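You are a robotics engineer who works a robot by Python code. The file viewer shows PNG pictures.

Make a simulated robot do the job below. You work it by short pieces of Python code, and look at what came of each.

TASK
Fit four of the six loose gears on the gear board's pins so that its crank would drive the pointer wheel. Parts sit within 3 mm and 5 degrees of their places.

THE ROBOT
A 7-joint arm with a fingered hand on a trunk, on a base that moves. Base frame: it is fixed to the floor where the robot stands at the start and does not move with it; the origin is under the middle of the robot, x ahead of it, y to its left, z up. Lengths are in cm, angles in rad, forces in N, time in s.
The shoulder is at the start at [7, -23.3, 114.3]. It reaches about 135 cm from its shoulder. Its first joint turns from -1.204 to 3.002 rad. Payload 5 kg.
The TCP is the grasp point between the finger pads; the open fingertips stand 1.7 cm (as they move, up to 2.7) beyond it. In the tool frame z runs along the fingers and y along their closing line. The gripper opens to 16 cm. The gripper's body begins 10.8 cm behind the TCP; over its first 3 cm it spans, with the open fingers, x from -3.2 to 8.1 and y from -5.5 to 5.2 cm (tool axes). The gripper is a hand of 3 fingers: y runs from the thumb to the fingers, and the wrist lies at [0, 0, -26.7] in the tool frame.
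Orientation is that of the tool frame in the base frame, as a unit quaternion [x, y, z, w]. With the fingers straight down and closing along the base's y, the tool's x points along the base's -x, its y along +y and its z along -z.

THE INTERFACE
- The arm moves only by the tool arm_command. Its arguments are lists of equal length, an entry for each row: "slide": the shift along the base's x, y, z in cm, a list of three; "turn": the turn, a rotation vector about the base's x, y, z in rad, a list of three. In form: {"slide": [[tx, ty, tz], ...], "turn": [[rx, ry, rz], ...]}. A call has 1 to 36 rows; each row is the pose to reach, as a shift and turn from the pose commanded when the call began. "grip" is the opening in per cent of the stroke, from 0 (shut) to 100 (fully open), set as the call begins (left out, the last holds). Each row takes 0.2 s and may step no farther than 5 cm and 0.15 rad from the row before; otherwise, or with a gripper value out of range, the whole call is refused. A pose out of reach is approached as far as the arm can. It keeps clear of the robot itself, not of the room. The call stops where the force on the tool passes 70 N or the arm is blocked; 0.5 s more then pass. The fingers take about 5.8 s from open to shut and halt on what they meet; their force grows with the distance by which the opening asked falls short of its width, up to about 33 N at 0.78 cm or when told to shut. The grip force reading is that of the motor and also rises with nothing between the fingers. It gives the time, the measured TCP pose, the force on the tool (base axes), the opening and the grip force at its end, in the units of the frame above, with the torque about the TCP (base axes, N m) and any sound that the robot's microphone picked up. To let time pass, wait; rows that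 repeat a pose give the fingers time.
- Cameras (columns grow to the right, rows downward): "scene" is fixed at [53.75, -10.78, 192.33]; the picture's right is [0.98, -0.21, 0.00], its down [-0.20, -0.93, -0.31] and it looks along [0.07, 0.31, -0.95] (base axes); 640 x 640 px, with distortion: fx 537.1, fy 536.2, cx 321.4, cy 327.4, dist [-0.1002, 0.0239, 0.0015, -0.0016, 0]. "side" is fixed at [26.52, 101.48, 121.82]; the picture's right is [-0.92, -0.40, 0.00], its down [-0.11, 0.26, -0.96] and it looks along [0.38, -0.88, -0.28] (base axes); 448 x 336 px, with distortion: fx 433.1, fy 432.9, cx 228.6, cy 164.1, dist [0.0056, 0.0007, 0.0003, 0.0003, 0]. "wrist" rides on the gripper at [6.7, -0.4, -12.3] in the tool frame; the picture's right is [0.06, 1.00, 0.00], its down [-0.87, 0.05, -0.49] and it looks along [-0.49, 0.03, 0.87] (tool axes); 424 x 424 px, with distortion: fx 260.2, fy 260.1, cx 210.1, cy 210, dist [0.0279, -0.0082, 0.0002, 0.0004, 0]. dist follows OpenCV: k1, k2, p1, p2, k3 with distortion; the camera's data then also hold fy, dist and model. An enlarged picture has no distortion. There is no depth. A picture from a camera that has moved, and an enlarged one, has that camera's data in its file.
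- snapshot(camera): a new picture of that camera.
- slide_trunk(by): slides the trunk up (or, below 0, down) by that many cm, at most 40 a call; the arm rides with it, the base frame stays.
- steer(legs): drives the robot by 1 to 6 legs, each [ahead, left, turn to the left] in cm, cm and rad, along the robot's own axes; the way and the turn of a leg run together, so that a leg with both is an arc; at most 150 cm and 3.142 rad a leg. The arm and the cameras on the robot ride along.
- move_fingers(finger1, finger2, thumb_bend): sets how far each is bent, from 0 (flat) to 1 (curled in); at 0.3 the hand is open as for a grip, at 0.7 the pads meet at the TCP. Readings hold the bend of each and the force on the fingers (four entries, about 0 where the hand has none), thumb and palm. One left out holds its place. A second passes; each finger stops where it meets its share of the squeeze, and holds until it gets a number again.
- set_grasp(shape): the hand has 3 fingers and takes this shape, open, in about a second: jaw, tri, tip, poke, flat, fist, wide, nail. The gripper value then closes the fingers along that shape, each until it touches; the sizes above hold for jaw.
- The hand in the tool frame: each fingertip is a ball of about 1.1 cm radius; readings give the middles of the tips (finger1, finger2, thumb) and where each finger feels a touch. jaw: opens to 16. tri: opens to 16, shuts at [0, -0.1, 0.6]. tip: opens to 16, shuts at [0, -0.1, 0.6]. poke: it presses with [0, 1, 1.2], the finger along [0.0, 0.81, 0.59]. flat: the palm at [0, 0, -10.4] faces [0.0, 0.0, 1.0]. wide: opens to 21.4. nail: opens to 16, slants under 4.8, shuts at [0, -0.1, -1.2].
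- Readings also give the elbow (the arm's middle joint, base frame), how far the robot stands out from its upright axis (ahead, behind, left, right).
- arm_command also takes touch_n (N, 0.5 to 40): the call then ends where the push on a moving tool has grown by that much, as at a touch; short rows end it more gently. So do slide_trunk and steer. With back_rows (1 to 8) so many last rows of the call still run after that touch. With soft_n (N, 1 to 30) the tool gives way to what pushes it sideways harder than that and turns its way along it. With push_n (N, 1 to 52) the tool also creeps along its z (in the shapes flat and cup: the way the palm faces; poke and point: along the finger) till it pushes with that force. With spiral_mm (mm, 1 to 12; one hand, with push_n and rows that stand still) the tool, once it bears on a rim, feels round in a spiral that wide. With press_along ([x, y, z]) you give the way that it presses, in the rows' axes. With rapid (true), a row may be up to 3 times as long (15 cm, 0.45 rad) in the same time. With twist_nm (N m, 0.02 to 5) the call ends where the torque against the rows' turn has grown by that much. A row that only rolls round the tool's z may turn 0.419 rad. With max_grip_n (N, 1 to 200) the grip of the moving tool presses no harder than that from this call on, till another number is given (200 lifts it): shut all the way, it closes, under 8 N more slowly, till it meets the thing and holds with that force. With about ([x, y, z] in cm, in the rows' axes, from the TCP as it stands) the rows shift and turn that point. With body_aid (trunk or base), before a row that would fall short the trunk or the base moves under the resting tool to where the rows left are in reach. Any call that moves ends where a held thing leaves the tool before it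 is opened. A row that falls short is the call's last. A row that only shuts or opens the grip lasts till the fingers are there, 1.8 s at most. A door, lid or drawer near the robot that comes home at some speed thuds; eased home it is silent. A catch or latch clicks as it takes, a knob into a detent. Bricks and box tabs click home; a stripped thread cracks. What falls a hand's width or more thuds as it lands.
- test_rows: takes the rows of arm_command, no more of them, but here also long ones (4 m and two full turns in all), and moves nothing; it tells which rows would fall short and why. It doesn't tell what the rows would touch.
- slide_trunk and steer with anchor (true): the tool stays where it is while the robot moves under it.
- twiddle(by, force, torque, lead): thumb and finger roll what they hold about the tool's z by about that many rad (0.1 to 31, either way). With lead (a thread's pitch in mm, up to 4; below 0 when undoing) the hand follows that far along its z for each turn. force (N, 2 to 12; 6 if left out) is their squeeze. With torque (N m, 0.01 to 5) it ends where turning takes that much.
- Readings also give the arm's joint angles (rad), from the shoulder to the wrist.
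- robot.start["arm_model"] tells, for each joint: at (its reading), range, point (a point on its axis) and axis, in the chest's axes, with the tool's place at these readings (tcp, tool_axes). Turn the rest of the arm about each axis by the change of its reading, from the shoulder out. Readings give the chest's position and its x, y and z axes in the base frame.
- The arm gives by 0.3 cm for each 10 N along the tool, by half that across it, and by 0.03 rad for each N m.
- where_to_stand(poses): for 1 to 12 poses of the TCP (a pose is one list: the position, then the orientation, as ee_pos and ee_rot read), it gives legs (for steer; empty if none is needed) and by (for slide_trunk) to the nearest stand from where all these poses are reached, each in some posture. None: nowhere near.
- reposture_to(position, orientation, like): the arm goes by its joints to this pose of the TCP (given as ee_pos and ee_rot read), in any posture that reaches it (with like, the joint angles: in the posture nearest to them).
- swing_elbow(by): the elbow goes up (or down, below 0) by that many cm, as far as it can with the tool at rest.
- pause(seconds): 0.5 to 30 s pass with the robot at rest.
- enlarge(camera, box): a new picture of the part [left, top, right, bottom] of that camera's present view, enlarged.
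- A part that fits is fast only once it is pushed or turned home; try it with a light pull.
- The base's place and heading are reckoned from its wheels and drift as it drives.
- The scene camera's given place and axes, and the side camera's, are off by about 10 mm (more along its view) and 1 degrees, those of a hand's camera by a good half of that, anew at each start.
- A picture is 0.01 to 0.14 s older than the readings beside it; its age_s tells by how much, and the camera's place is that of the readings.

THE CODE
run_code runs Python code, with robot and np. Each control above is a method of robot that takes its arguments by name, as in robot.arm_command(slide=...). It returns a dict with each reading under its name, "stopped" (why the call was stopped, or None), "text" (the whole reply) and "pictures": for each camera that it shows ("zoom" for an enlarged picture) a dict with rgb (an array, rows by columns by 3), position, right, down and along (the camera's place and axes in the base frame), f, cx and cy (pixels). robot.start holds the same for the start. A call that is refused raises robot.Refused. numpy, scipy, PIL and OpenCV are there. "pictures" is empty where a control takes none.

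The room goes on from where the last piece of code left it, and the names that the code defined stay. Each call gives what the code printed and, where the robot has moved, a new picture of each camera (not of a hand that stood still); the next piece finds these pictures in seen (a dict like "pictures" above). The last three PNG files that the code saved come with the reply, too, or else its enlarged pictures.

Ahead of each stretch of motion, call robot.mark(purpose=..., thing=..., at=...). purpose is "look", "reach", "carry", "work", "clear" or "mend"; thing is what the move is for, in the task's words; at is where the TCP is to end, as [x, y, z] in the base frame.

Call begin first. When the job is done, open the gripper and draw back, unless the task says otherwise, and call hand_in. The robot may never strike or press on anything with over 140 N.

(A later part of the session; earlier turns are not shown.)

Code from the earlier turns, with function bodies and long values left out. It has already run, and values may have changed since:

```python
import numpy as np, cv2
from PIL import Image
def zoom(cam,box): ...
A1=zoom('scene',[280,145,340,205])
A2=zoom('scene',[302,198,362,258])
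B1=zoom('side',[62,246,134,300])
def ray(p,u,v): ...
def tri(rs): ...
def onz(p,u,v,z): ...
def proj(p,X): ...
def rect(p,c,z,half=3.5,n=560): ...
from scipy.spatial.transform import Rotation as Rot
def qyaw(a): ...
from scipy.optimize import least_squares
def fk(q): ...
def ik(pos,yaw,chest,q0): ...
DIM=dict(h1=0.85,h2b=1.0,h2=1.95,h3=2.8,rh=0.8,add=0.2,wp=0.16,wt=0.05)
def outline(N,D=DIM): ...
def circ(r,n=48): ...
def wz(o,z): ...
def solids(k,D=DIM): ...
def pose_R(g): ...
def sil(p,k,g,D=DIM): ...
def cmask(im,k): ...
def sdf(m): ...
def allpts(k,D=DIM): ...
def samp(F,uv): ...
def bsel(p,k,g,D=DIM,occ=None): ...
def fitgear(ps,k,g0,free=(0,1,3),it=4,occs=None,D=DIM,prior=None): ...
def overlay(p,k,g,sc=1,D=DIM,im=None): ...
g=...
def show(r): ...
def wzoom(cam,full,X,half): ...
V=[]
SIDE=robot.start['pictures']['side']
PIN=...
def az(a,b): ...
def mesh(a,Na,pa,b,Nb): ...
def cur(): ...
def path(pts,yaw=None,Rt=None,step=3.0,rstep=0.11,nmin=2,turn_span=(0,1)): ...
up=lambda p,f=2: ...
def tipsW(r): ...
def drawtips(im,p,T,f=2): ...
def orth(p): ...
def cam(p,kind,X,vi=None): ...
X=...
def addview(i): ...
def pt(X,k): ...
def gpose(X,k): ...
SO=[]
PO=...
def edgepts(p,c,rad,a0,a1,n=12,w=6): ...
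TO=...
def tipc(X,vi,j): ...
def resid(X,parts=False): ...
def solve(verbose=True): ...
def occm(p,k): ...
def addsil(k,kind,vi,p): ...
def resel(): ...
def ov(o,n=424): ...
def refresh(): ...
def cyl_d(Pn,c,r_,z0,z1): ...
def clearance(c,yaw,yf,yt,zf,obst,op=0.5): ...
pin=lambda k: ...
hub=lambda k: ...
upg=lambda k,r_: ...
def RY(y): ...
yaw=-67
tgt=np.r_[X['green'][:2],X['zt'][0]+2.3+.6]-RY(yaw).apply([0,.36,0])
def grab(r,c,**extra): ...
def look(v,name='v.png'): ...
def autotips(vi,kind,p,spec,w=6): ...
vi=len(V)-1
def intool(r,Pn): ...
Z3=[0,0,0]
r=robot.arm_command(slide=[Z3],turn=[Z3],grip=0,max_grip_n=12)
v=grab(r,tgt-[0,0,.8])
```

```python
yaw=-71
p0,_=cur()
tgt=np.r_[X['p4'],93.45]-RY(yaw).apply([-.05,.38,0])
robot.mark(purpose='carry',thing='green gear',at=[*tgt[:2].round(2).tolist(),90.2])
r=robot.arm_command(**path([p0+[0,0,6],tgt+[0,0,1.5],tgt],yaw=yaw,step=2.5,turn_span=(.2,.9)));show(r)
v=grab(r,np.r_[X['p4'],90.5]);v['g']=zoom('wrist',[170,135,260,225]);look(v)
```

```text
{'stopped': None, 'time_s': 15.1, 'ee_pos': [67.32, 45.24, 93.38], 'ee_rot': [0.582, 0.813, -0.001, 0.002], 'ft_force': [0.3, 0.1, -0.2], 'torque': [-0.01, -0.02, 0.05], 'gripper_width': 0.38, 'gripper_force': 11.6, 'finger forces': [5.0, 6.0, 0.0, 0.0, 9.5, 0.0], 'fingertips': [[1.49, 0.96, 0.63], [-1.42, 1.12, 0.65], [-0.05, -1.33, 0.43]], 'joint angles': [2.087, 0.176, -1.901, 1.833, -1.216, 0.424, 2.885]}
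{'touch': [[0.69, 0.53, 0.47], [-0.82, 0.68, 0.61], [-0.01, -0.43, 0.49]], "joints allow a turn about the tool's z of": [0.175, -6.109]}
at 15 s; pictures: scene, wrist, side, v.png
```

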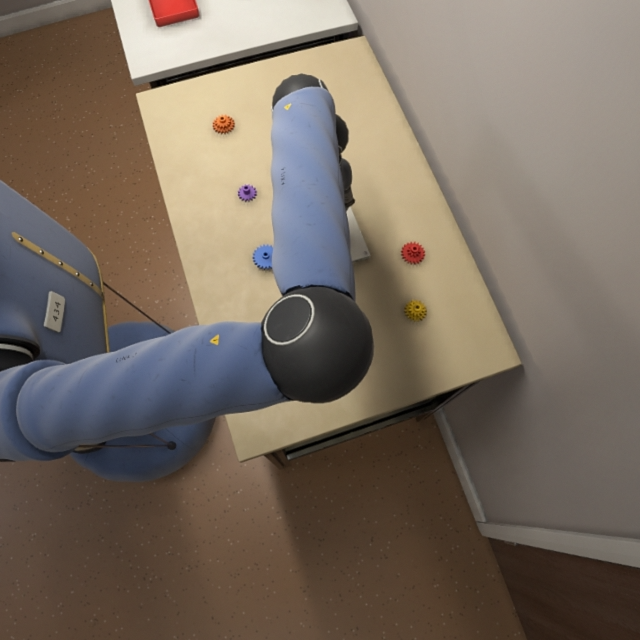

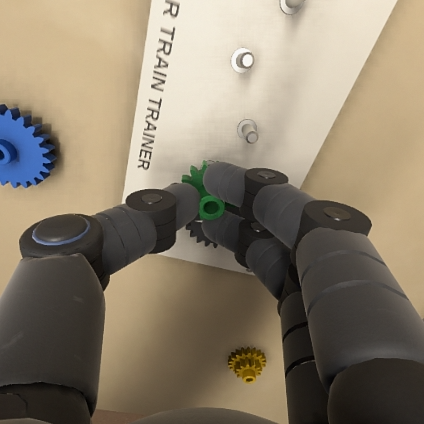

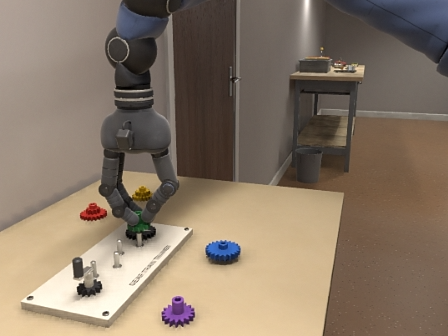

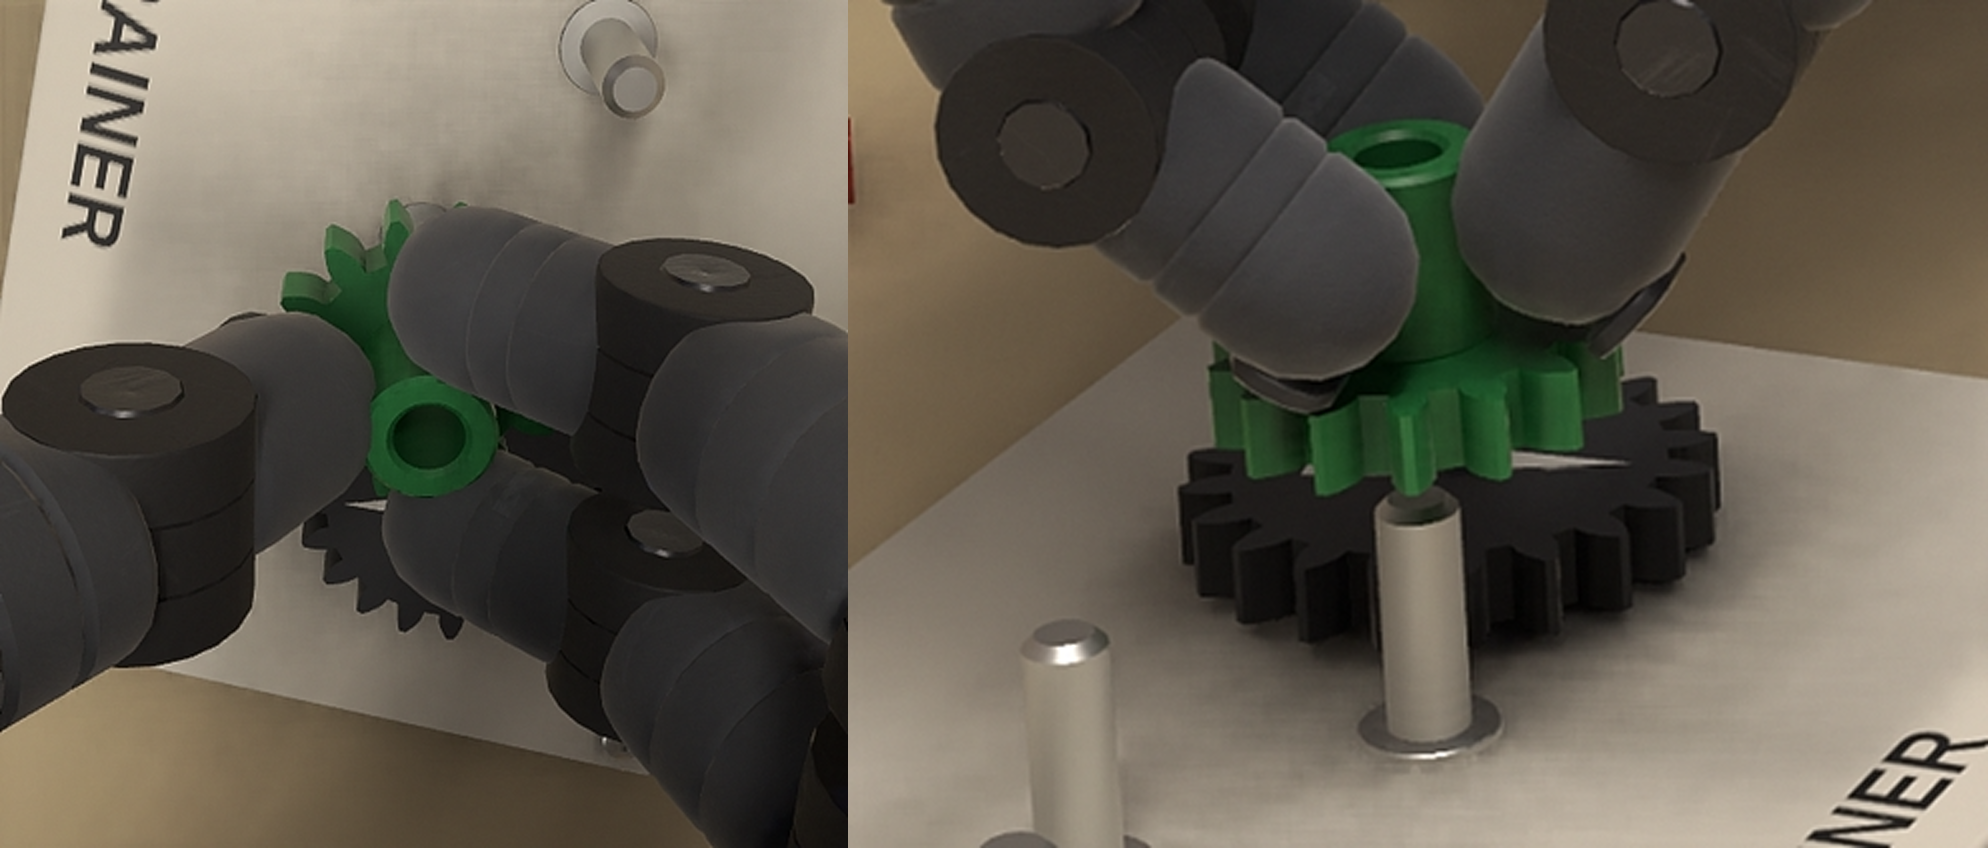

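```python
vi=len(V)-1
v['p2']=zoom('wrist',[209,25,279,95]);v['p3']=zoom('wrist',[215,97,285,167]);v['blue']=zoom('wrist',[0,98,96,194]);v['yellow']=zoom('wrist',[212,330,282,400])
for k in ('blue','yellow'): addsil(k,'wrist',vi,v[k])
def fitcirc(E):
    A=np.c_[2*E,np.ones(len(E))];s_=np.linalg.lstsq(A,(E**2).sum(1),rcond=None)[0];return s_[:2],np.sqrt(s_[2]+s_[:2]@s_[:2])
def drawc(im,q,c,rad,f=2,col=(255,0,0)):
    cv2.polylines(im,[np.round(((proj(q,wz(circ(rad),0)+c)+.5)*f-.5)*16).astype(np.int32)],True,col,1,cv2.LINE_AA,shift=4);return im
ims=[]
for k in ('p2','p3'):
    q=cam(v[k],'wrist',X,vi);im=drawc(up(q),q,pt(X,k),.28);drawc(im,q,np.r_[X[k],87.32],.7);ims.append(im);print(proj(q,pt(X,k))*2+.5)
Image.fromarray(np.hstack(ims)).save('p.png')
g0=np.r_[X['p4'],90.55,np.radians(-5),0,0]
qs=[cam(v['g'],'wrist',X,vi),cam(v['side'],'side',X)]
Image.fromarray(np.hstack([up(qs[0]),np.pad(up(qs[1]),((0,848-666),(0,0),(0,0)))])).save('g.png')
```

```text
[[481.92250611 455.42595571]]
[[468.31604707 523.62962641]]
at 15 s; pictures: p.png, g.png
```

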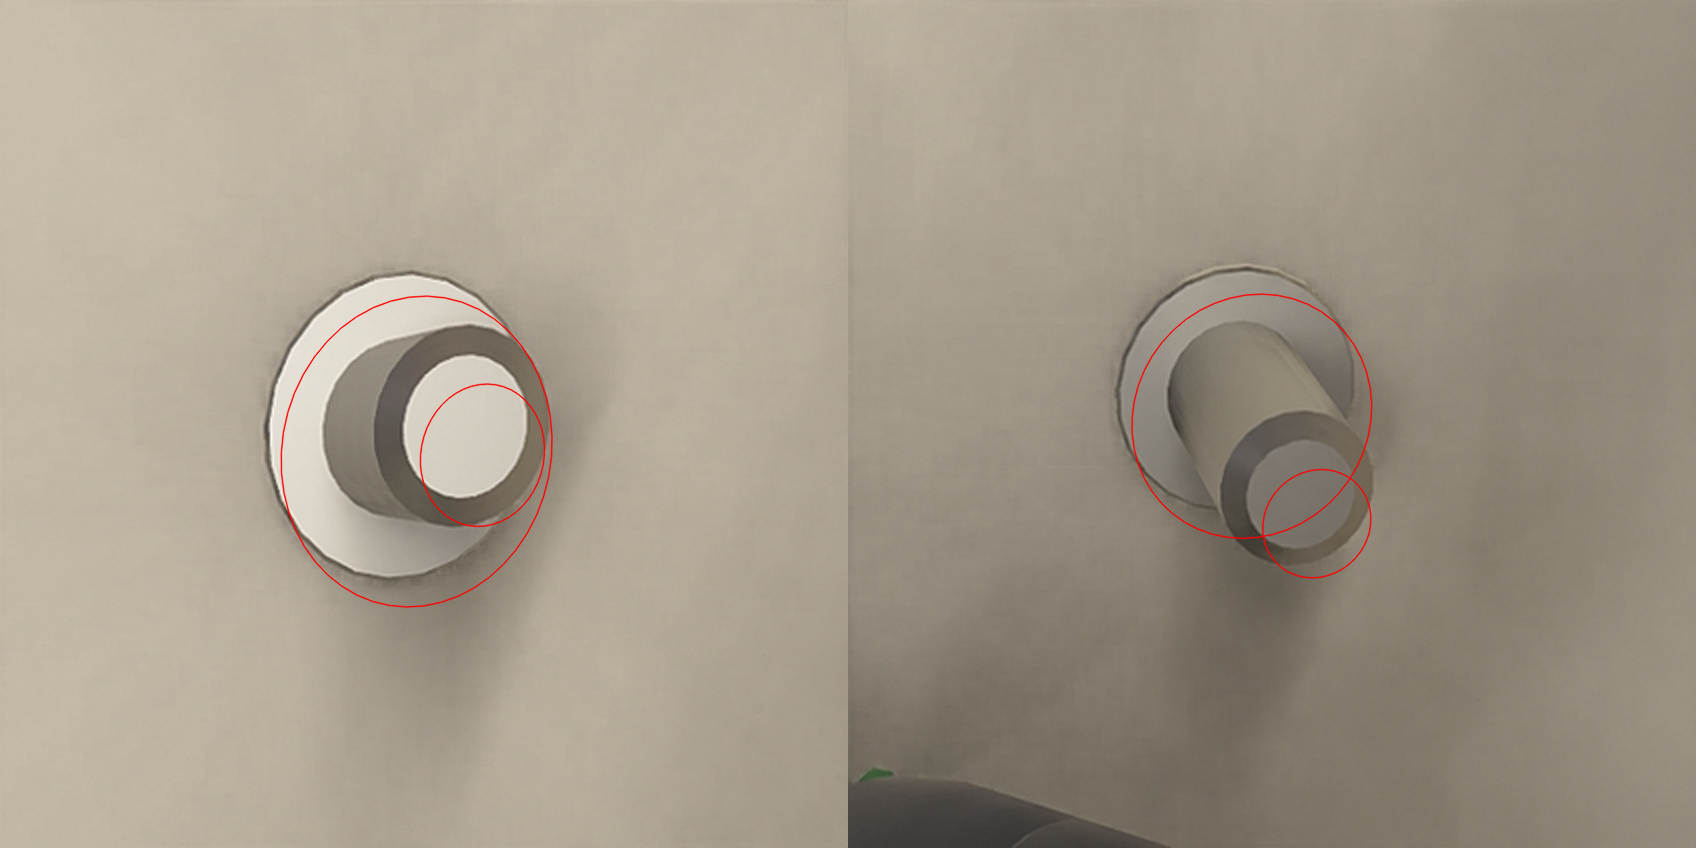

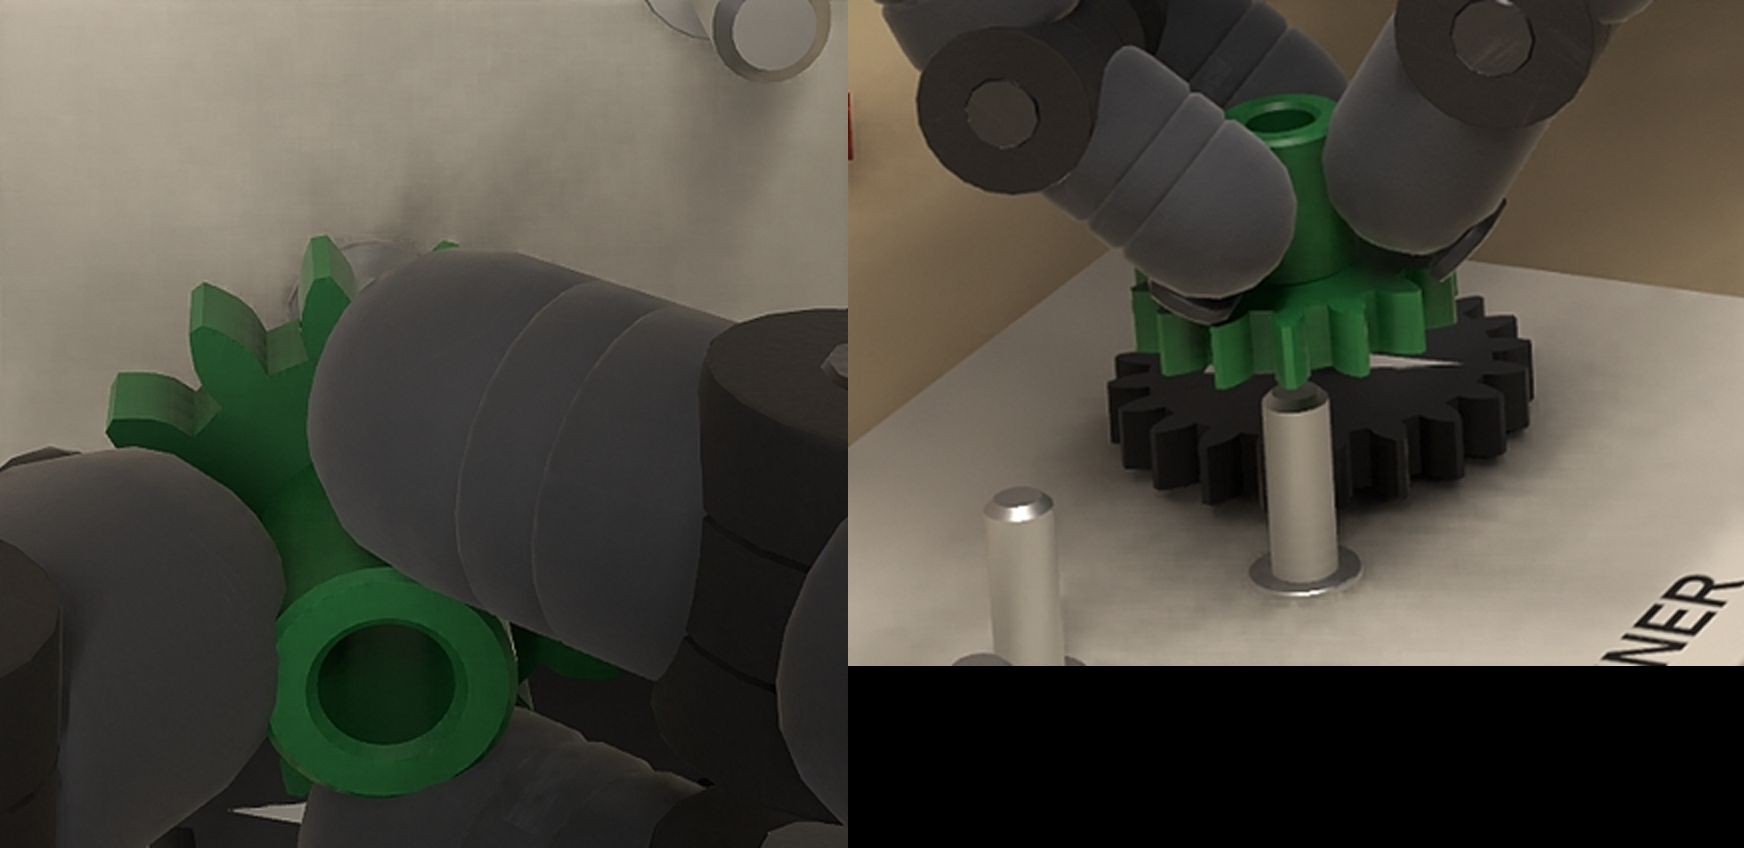

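```python
h2=lambda u,v_:(np.array([u,v_],float)+.5)/2-.5
PO+=[('p2','wrist',vi,v['p2'],h2(465,426),1.),('p3','wrist',vi,v['p3'],h2(1301-848,494),1.)]
solve(False)
for _ in range(2): resel();solve(_==1)
refresh()
def fitheld(k,qs,g0,pts=(),it=4):
    g=np.array(g0,float);AP=allpts(k)
    Fs=[sdf(cmask(q['rgb'],k)) for q in qs];oc=[q.get('occ',None) if 'occ' in q else occm(q,k) for q in qs]
    for i_ in range(it+1):
        sel=[bsel(q,k,g,occ=o) if (i_ or len(pts)<4) else np.array([],int) for q,o in zip(qs,oc)]
        def f(h):
            R=pose_R(h);W=AP@R.T+h[:3]
            a=[1.5*np.tanh(samp(F,proj(q,W[s_]))/(6 if i_<2 else 2))/np.sqrt(max(1,len(s_)/15)) for F,q,s_ in zip(Fs,qs,sel) if len(s_)]
            b=[(proj(qs[i],R@np.array(m,float)+h[:3])[0]-uv) for i,m,uv in pts]
            return np.concatenate(a+b+[(h-g0)/[1,1,1,.3,.15,.15]])
        r_=least_squares(f,g,x_scale=[.1]*3+[.05]*3);g=r_.x
    sd=np.sqrt(np.diag(np.linalg.inv(r_.jac.T@r_.jac)))
    print(k,'pos',g[:3].round(3),'phase,tilt',np.degrees(g[3:]).round(2),'sd',sd[:3].round(3),np.degrees(sd[3:]).round(2),[len(s_) for s_ in sel])
    return g
def tooth(N,i,z): a=2*np.pi*i/N;r_=N*.125+DIM['add'];return [r_*np.cos(a),r_*np.sin(a),z]
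def near(q,g,N,z,uv):
    T=np.array([tooth(N,i,z) for i in range(N)]);return T[np.argmin(np.linalg.norm(proj(q,T@pose_R(g).T+g[:3])-uv,axis=1))]
qs=[cam(v['g'],'wrist',X,vi),cam(v['side'],'side',X)]
g0=np.r_[X['p4'],90.55,np.radians(-5),0,0]
pts=[(0,[0,0,DIM['h3']],h2(387,689)),(1,[0,0,DIM['h3']],h2(1280-848,116))]
for i,z,uv in [(0,0,(320,237)),(0,0,(198,286)),(0,0,(115,377)),(0,.8,(320,279)),(0,.8,(196,334)),(0,.8,(111,425)),(1,0,(1290-848,389)),(1,0,(1224-848,387)),(1,0,(1361-848,376)),(1,.8,(1286-848,321))]:
    pts.append((i,near(qs[i],g0,14,z,h2(*uv)),h2(*uv)))
g=fitheld('green',qs,g0,pts)
def showheld(k,qs,g): Image.fromarray(np.hstack([np.pad(overlay(q,k,g,2),((0,848-2*q['rgb'].shape[0]),(0,0),(0,0))) for q in qs])).save('g.png')
showheld('green',qs,g)
def phase_from(q,c,z,N,uvs):
    a=[np.arctan2(*(onz(q,*uv,z)-c)[1::-1]) for uv in uvs];return np.degrees(np.angle(np.mean(np.exp(1j*N*np.array(a))))/N)
PH={'ptr':phase_from(cam(A2,'scene',X),PIN['ptr'],88.15,20,[(389,325),(428,332),(462,351),(490,378),(507,412),(511,450),(252,437),(261,398),(282,365),(313,341),(350,327)]),
    'crank':phase_from(cam(A1,'scene',X),PIN['crank'],88.15,12,[(192,256),(173,287),(175,322),(299,251),(322,281),(324,316),(198,350),(236,368),(276,364),(309,345)])}
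print(PH,'green target',mesh('ptr',20,PH['ptr'],'p4',14)-360/14,'pin',X['p4'])
```

```text
Traceback (most recent call last):
  File "code20", line 4, in <module>
    solve(False)
    ~~~~~^^^^^^^
  File "code12", line 59, in solve
    r_=least_squares(lambda x:resid(un(x)),np.concatenate([X[k] for k in keys]),x_scale='jac',loss='soft_l1',f_scale=2,max_nfev=40)
  File "code12", line 59, in <lambda>
    r_=least_squares(lambda x:resid(un(x)),np.concatenate([X[k] for k in keys]),x_scale='jac',loss='soft_l1',f_scale=2,max_nfev=40)
                              ~~~~~^^^^^^^
  File "code12", line 54, in resid
    g=gpose(X,o['k']);R.append(samp(o['F'],proj(cam(o['p'],o['kind'],X,o['vi']),o['pts']@pose_R(g).T+g[:3]))/o['sg']);R[-1]=np.tanh(R[-1]*2)/2;nm.append(('sil',o['k'],o['kind'],o['vi']))
                                                                                ~^^^^^^^
KeyError: 'pts'
at 15 s; pictures: none, as the robot has not moved
```

```python
new=SO[-2:];del SO[-2:];solve(False);SO+=new
for _ in range(2): resel();solve(_==1)
refresh()
def fitheld(k,qs,g0,pts=(),it=4):
    g=np.array(g0,float);AP=allpts(k)
    Fs=[sdf(cmask(q['rgb'],k)) for q in qs];oc=[q.get('occ',None) if 'occ' in q else occm(q,k) for q in qs]
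    for i_ in range(it+1):
        sel=[bsel(q,k,g,occ=o) if (i_ or len(pts)<4) else np.array([],int) for q,o in zip(qs,oc)]
        def f(h):
            R=pose_R(h);W=AP@R.T+h[:3]
            a=[1.5*np.tanh(samp(F,proj(q,W[s_]))/(6 if i_<2 else 2))/np.sqrt(max(1,len(s_)/15)) for F,q,s_ in zip(Fs,qs,sel) if len(s_)]
            b=[(proj(qs[i],R@np.array(m,float)+h[:3])[0]-uv) for i,m,uv in pts]
            return np.concatenate(a+b+[(h-g0)/[1,1,1,.3,.15,.15]])
        r_=least_squares(f,g,x_scale=[.1]*3+[.05]*3);g=r_.x
    sd=np.sqrt(np.diag(np.linalg.inv(r_.jac.T@r_.jac)))
    print(k,'pos',g[:3].round(3),'phase,tilt',np.degrees(g[3:]).round(2),'sd',sd[:3].round(3),np.degrees(sd[3:]).round(2),[len(s_) for s_ in sel])
    return g
def tooth(N,i,z): a=2*np.pi*i/N;r_=N*.125+DIM['add'];return [r_*np.cos(a),r_*np.sin(a),z]
def near(q,g,N,z,uv):
    T=np.array([tooth(N,i,z) for i in range(N)]);return T[np.argmin(np.linalg.norm(proj(q,T@pose_R(g).T+g[:3])-uv,axis=1))]
qs=[cam(v['g'],'wrist',X,vi),cam(v['side'],'side',X)]
g0=np.r_[X['p4'],90.55,np.radians(-5),0,0]
pts=[(0,[0,0,DIM['h3']],h2(387,689)),(1,[0,0,DIM['h3']],h2(1280-848,116))]
for i,z,uv in [(0,0,(320,237)),(0,0,(198,286)),(0,0,(115,377)),(0,.8,(320,279)),(0,.8,(196,334)),(0,.8,(111,425)),(1,0,(1290-848,389)),(1,0,(1224-848,387)),(1,0,(1361-848,376)),(1,.8,(1286-848,321))]:
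    pts.append((i,near(qs[i],g0,14,z,h2(*uv)),h2(*uv)))
g=fitheld('green',qs,g0,pts)
def showheld(k,qs,g): Image.fromarray(np.hstack([np.pad(overlay(q,k,g,2),((0,848-2*q['rgb'].shape[0]),(0,0),(0,0))) for q in qs])).save('g.png')
showheld('green',qs,g)
def phase_from(q,c,z,N,uvs):
    a=[np.arctan2(*(onz(q,*uv,z)-c)[1::-1]) for uv in uvs];return np.degrees(np.angle(np.mean(np.exp(1j*N*np.array(a))))/N)
PH={'ptr':phase_from(cam(A2,'scene',X),PIN['ptr'],88.15,20,[(389,325),(428,332),(462,351),(490,378),(507,412),(511,450),(252,437),(261,398),(282,365),(313,341),(350,327)]),
    'crank':phase_from(cam(A1,'scene',X),PIN['crank'],88.15,12,[(192,256),(173,287),(175,322),(299,251),(322,281),(324,316),(198,350),(236,368),(276,364),(309,345)])}
print(PH,'green target',mesh('ptr',20,PH['ptr'],'p4',14)-360/14,'pin',X['p4'])
```

```text
c_scene [ 0.217 -0.544 -1.089 -0.004  0.008 -0.007] [0.411 0.328 0.215 0.003 0.003 0.003]
c_side [ 0.233  0.38  -0.008  0.009 -0.006 -0.008] [0.239 0.108 0.188 0.001 0.003 0.001]
c_wrist [ 0.131 -0.034 -0.771  0.003  0.018 -0.008] [0.066 0.046 0.081 0.002 0.002 0.003]
zt [85.886] [0.053]
zp [89.701] [0.058]
zs [87.369] [0.061]
zc [88.319] [0.067]
tipd [0.136 0.077 1.007 1.104] [0.052 0.055 0.034 0.037]
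green [7.1893e+01 2.9328e+01 4.0000e-02] [0.04  0.046 0.007]
yellow [82.707 22.851  1.583] [0.046 0.049 0.006]
red [85.767 36.117  1.493] [0.046 0.049 0.006]
blue [53.762 41.268  1.546] [0.059 0.085 0.006]
purple [52.356 58.623  0.   ] [0.092 0.106 1.   ]
orange [49.802 79.167 -0.   ] [0.144 0.155 1.   ]
p1 [67.907 56.712] [0.084 0.077]
p2 [66.657 52.902] [0.07  0.067]
p3 [68.892 49.297] [0.063 0.059]
p4 [67.655 45.477] [0.062 0.066]
ptr [69.882 41.857] [0.053 0.058]
s1 [60.234 63.536] [0.102 0.099]
s2 [71.949 64.923] [0.105 0.087]
s3 [75.185 37.838] [0.048 0.049]
s4 [63.471 36.438] [0.055 0.07 ]
n0 [-0.013  0.006 -0.006  0.     0.001  0.   ] [0.038 0.038 0.039 0.001 0.001 0.001]
n1 [ 0.007  0.001 -0.046  0.001  0.001 -0.   ] [0.03  0.031 0.036 0.001 0.001 0.001]
n2 [-0.035  0.01   0.009  0.     0.    -0.   ] [0.033 0.031 0.033 0.001 0.001 0.001]
n3 [-0.  0. -0. -0. -0. -0.] [0.04  0.04  0.04  0.002 0.002 0.002]
n4 [ 0.024 -0.024  0.045 -0.002 -0.001  0.001] [0.037 0.036 0.04  0.001 0.001 0.001]
[(('pri', 'c_wrist'), 0.94), (('pt', 'green', 'wrist', 1), 1.87), (('sil', 'green', 'scene', None), 0.16), (('sil', 'green', 'side', None), 0.11), (('sil', 'yellow', 'scene', None), 0.11), (('sil', 'yellow', 'side', None), 0.11), (('sil', 'red', 'scene', None), 0.1), (('sil', 'red', 'side', None), 0.1), (('sil', 'blue', 'scene', None), 0.12), (('sil', 'blue', 'side', None), 0.13), (('sil', 'green', 'wrist', 1), 0.22), (('sil', 'yellow', 'wrist', 1), 0.13), (('sil', 'red', 'wrist', 1), 0.15), (('sil', 'yellow', 'wrist', 0), 0.15), (('sil', 'green', 'wrist', 2), 0.17), (('sil', 'yellow', 'wrist', 2), 0.21), (('sil', 'red', 'wrist', 2), 0.17), (('sil', 'blue', 'wrist', 4), 0.13), (('sil', 'yellow', 'wrist', 4), 0.11)]
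green pos [67.587 45.422 90.607] phase,tilt [-5.47 -0.63  1.72] sd [0.008 0.012 0.016] [0.34 0.4  0.31] [27, 20]
{'ptr': np.float64(2.1376209634611953), 'crank': np.float64(7.203054647342905)} green target -3.4420496688856446 pin [67.65492509 45.47667821]
at 15 s; pictures: g.png
```

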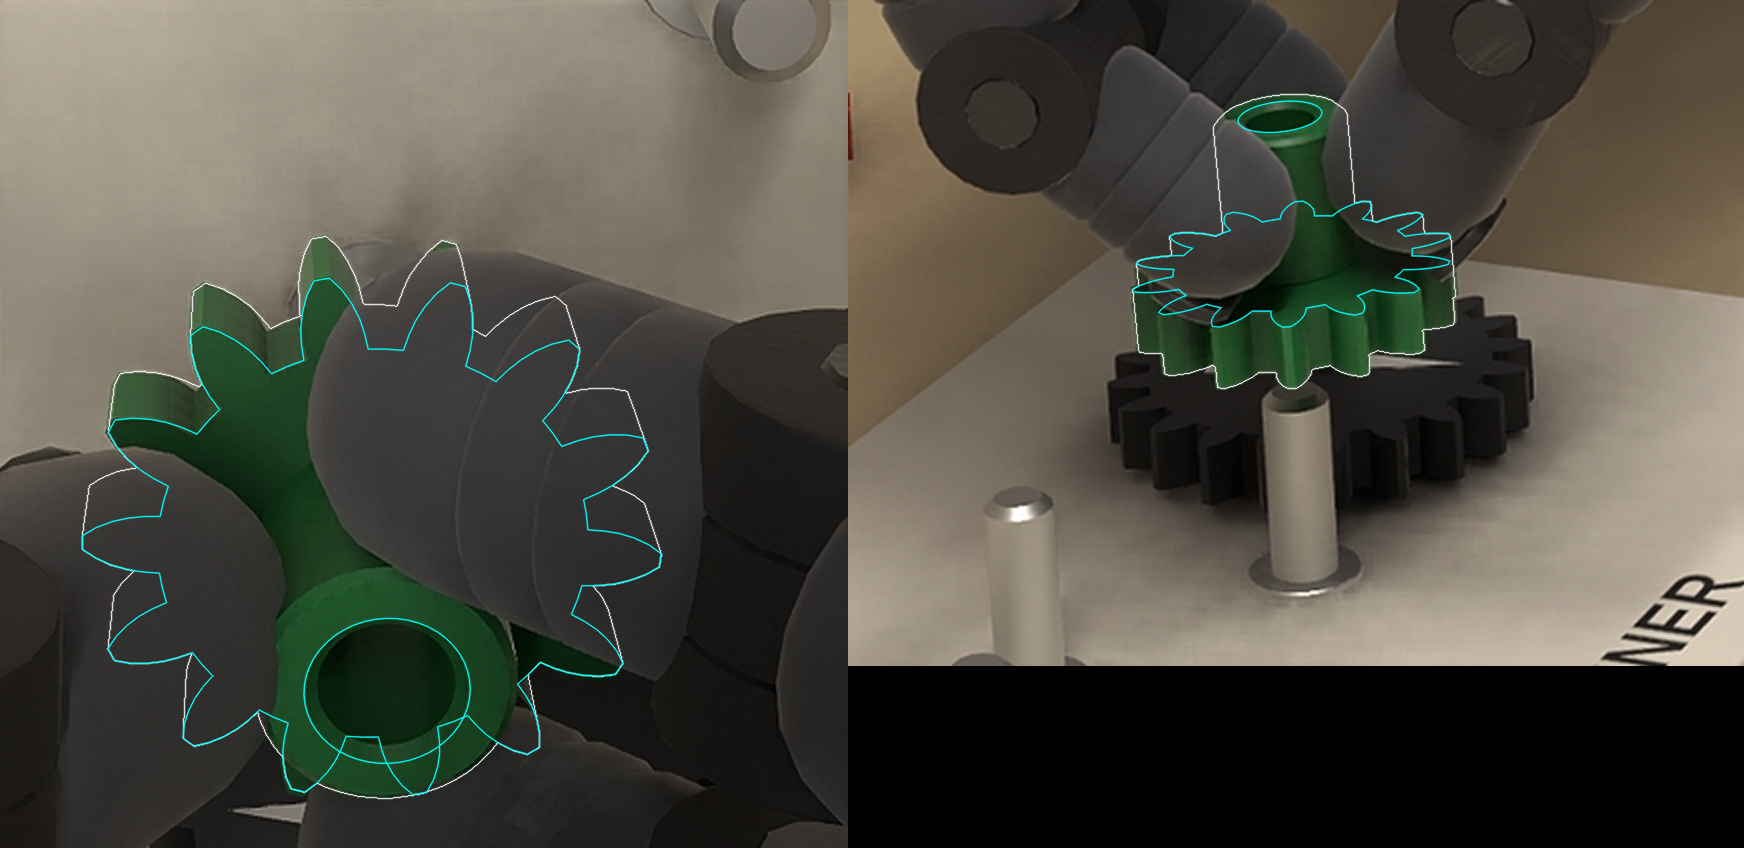

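```python
ZB=87.32
def insert_rows(g,pinxy,phase,zend,step=.22,zalign=90.05):
    p0,_=cur();Rg=Rot.from_matrix(pose_R(g));rv=(Rot.from_rotvec([0,0,np.radians(phase)])*Rg.inv()).as_rotvec()
    n1=int(max(3,np.ceil(np.linalg.norm(rv)/.04)));sl=[];tu=[]
    za=min(zalign,g[2])
    for i in range(1,n1+1):
        t=min(1,i/(n1-1));sl.append([*((pinxy-g[:2])*t),(za-g[2])*i/n1]);tu.append(rv*t)
    n2=int(np.ceil((za-zend)/step))
    for z in np.linspace(za,zend,n2+1)[1:]: sl.append([*(pinxy-g[:2]),z-g[2]]);tu.append(rv)
    return dict(slide=np.round(sl,4).tolist(),turn=np.round(tu,5).tolist(),about=(g[:3]-p0).round(3).tolist())
rows=insert_rows(g,X['p4'],-3.6,ZB);print(len(rows['slide']),rows['slide'][-1],rows['turn'][-1],rows['about'])
r=robot.arm_command(**rows,touch_n=4);show(r)
v=grab(r,np.r_[X['p4'],89]);v['g']=zoom('wrist',[170,135,260,225]);look(v)
```

```text
16 [0.0679, 0.0549, -3.2873] [0.01143, -0.0298, 0.03261] [0.267, 0.182, -2.773]
{'stopped': None, 'time_s': 18.8, 'ee_pos': [67.27, 45.41, 90.13], 'ee_rot': [0.569, 0.823, 0.013, 0.01], 'ft_force': [1.7, -1.9, 0.1], 'torque': [-0.04, -0.02, -0.02], 'gripper_width': 0.28, 'gripper_force': 11.4, 'finger forces': [4.3, 6.9, 0.0, 0.1, 7.4, 0.0], 'fingertips': [[1.49, 0.96, 0.63], [-1.42, 1.12, 0.65], [-0.05, -1.33, 0.43]], 'joint angles': [2.058, 0.178, -1.922, 1.862, -1.18, 0.351, 2.883]}
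{'touch': [[0.66, 0.52, 0.62], [-0.82, 0.72, 0.55], [-0.04, -0.33, 0.52]], "joints allow a turn about the tool's z of": [0.175, -6.109]}
at 19 s; pictures: scene, wrist, side, v.png
```

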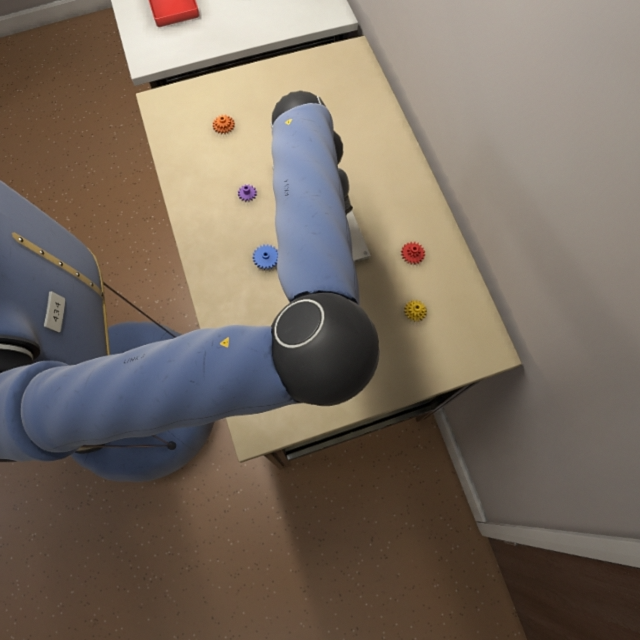

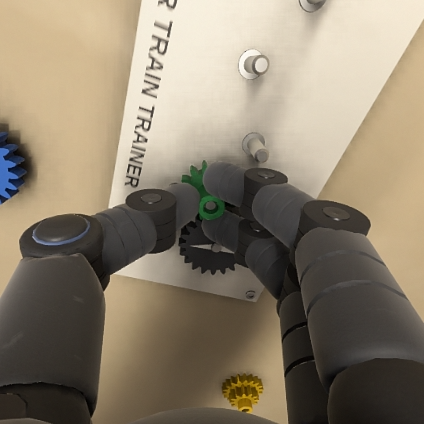

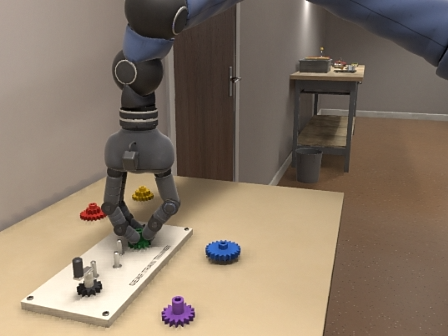

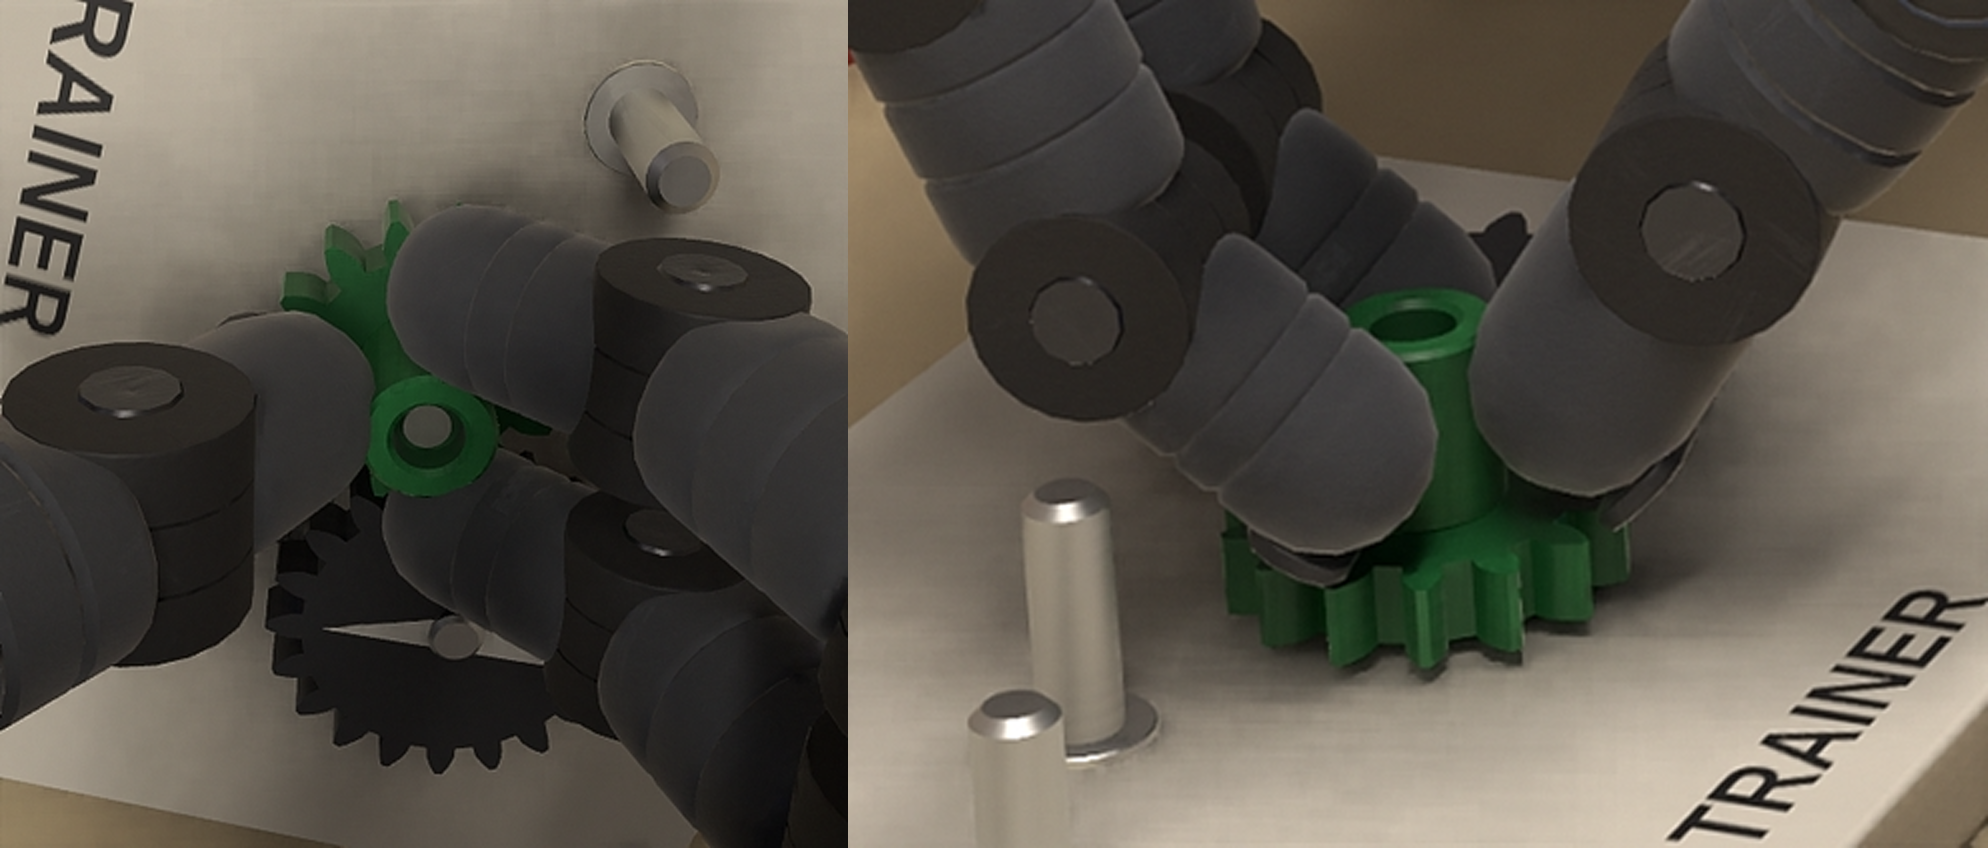

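```python
vi=len(V)-1
qs=[cam(v['g'],'wrist',X,vi),cam(v['side'],'side',X)]
g=fitheld('green',qs[1:],np.r_[X['p4'],87.35,np.radians(-3.6),0,0])
print(fitgear(qs[1:],'green',np.r_[X['p4'],87.35,np.radians(-3.6),0,0],free=(2,3),occs=[occm(qs[1],'green')]))
robot.mark(purpose='work',thing='green gear',at=[67.27,45.41,89.95])
r=robot.arm_command(slide=[[.01,-.01,-.07],[.02,-.02,-.14],[.02,-.02,-.21]],turn=[Z3]*3,touch_n=5);show(r);print([l for l in r['text'].split('\n') if 'sound' in l or 'click' in l])
```

```text
green pos [67.697 45.411 87.343] phase,tilt [-5.09 -1.18 -0.38] sd [0.546 0.695 0.421] [2.03 2.88 1.52] [17]
(array([ 6.76549251e+01,  4.54766782e+01,  8.73580860e+01, -8.20070345e-02,
        0.00000000e+00,  0.00000000e+00]), 0.4573162381192273, 16)
{'stopped': "stopped in row 3: the force on the tool changed by as much as was asked; the commanded pose now lies on the row's line, as far along as the tool got", 'time_s': 20.3, 'ee_pos': [67.33, 45.39, 89.99], 'ee_rot': [0.569, 0.823, 0.013, 0.01], 'ft_force': [0.4, -2.5, 1.6], 'torque': [0.01, 0.01, 0.0], 'gripper_width': 0.18, 'gripper_force': 12.5, 'finger forces': [5.6, 7.9, 0.0, 0.1, 11.6, 0.0], 'fingertips': [[1.54, 0.74, 0.52], [-1.52, 1.01, 0.58], [-0.05, -1.33, 0.43]], 'joint angles': [2.056, 0.178, -1.922, 1.861, -1.18, 0.349, 2.882]}
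{'touch': [[0.74, 0.54, 0.61], [-0.81, 0.63, 0.54], [-0.02, -0.47, 0.45]], "joints allow a turn about the tool's z of": [0.175, -6.109], 'stopped in row 3': "the force on the tool changed by as much as was asked; the commanded pose now lies on the row's line, as far along as the tool got"}
[]
at 20 s; pictures: scene, wrist, side
```

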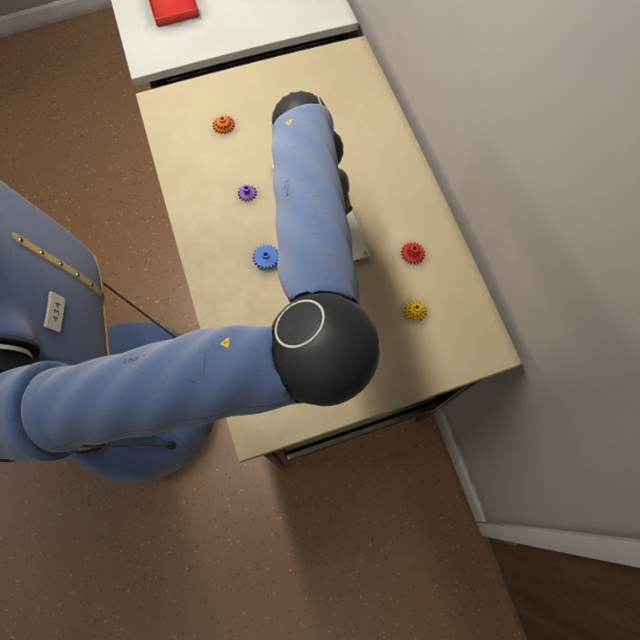

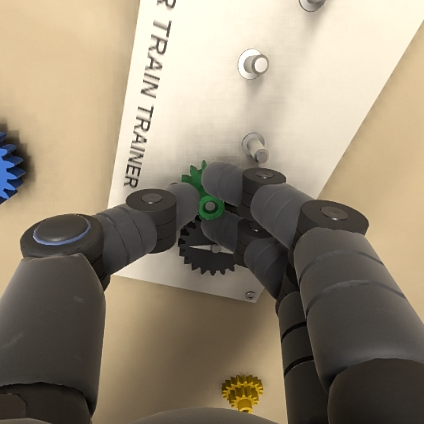

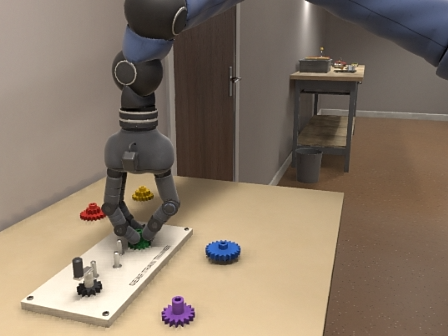

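```python
p0,_=cur()
robot.mark(purpose='clear',thing='green gear',at=(p0+[0,0,5]).round(2).tolist())
r=robot.arm_command(slide=[Z3]*3+[[0,0,z] for z in (.3,.9,1.9,3.2,4.3,5)],turn=[Z3]*9,grip=13);show(r)
v=grab(r,np.r_[X['p4'],88.5]);vi=len(V)-1
qf=cam(v['full'],'wrist',X,vi)
for k in ('p2','p3'): v[k]=wzoom('wrist',qf,pt(X,k),35)
v['g']=wzoom('wrist',qf,np.r_[X['p4'],88.6],42)
qs=[cam(v['g'],'wrist',X,vi),cam(v['side'],'side',X)]
g=fitheld('green',qs,np.r_[X['p4'],87.3,np.radians(-3.6),0,0]);showheld('green',qs,g)
def drawgear(im,q,c,z,N,ph,f=2,col=(0,255,255)):
    o=Rot.from_rotvec([0,0,np.radians(ph)]).apply(wz(outline(N),0))+[c[0],c[1],z]
    cv2.polylines(im,[np.round(((proj(q,o)+.5)*f-.5)*16).astype(np.int32)],True,col,1,cv2.LINE_AA,shift=4);return im
qa=cam(A1,'scene',X);qb=cam(B1,'side',X)
ia=drawgear(up(qa,4),qa,PIN['crank'],88.15,12,PH['crank'],4)[900:1660,600:1400]
ib=drawgear(up(qb,4),qb,PIN['crank'],88.15,12,PH['crank'],4)[572:1332,300:1100]
Image.fromarray(np.clip(np.hstack([ia,ib])*1.0,0,255).astype(np.uint8)).save('c.png');print(PIN['crank'],np.linalg.norm((PIN['crank']-PIN['p1'])[:2]),az('crank','p1'),az('p2','p3'))
```

```text
{'stopped': None, 'time_s': 23.9, 'ee_pos': [67.37, 45.44, 95.01], 'ee_rot': [0.569, 0.823, 0.013, 0.01], 'ft_force': [0.2, 0.1, -1.0], 'torque': [0.02, 0.02, -0.01], 'gripper_width': 2.2, 'gripper_force': 0.1, 'finger forces': [0.1, 0.0, 0.0, 0.0, 0.0, 0.0], 'fingertips': [[1.44, 2.25, 0.63], [-1.54, 2.14, 0.59], [0.04, -2.35, 0.5]], 'joint angles': [2.114, 0.188, -1.89, 1.848, -1.211, 0.419, 2.864]}
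{"joints allow a turn about the tool's z of": [0.175, -6.109]}
green pos [67.78  45.273 87.168] phase,tilt [-11.28  -0.39  -0.19] sd [0.014 0.016 0.033] [0.41 1.1  0.86] [66, 70]
[65.7819479  60.12513091 88.16923939] 4.020118000077537 -58.0925168414957 -58.20442592522823
at 24 s; pictures: scene, wrist, side, g.png, c.png
```

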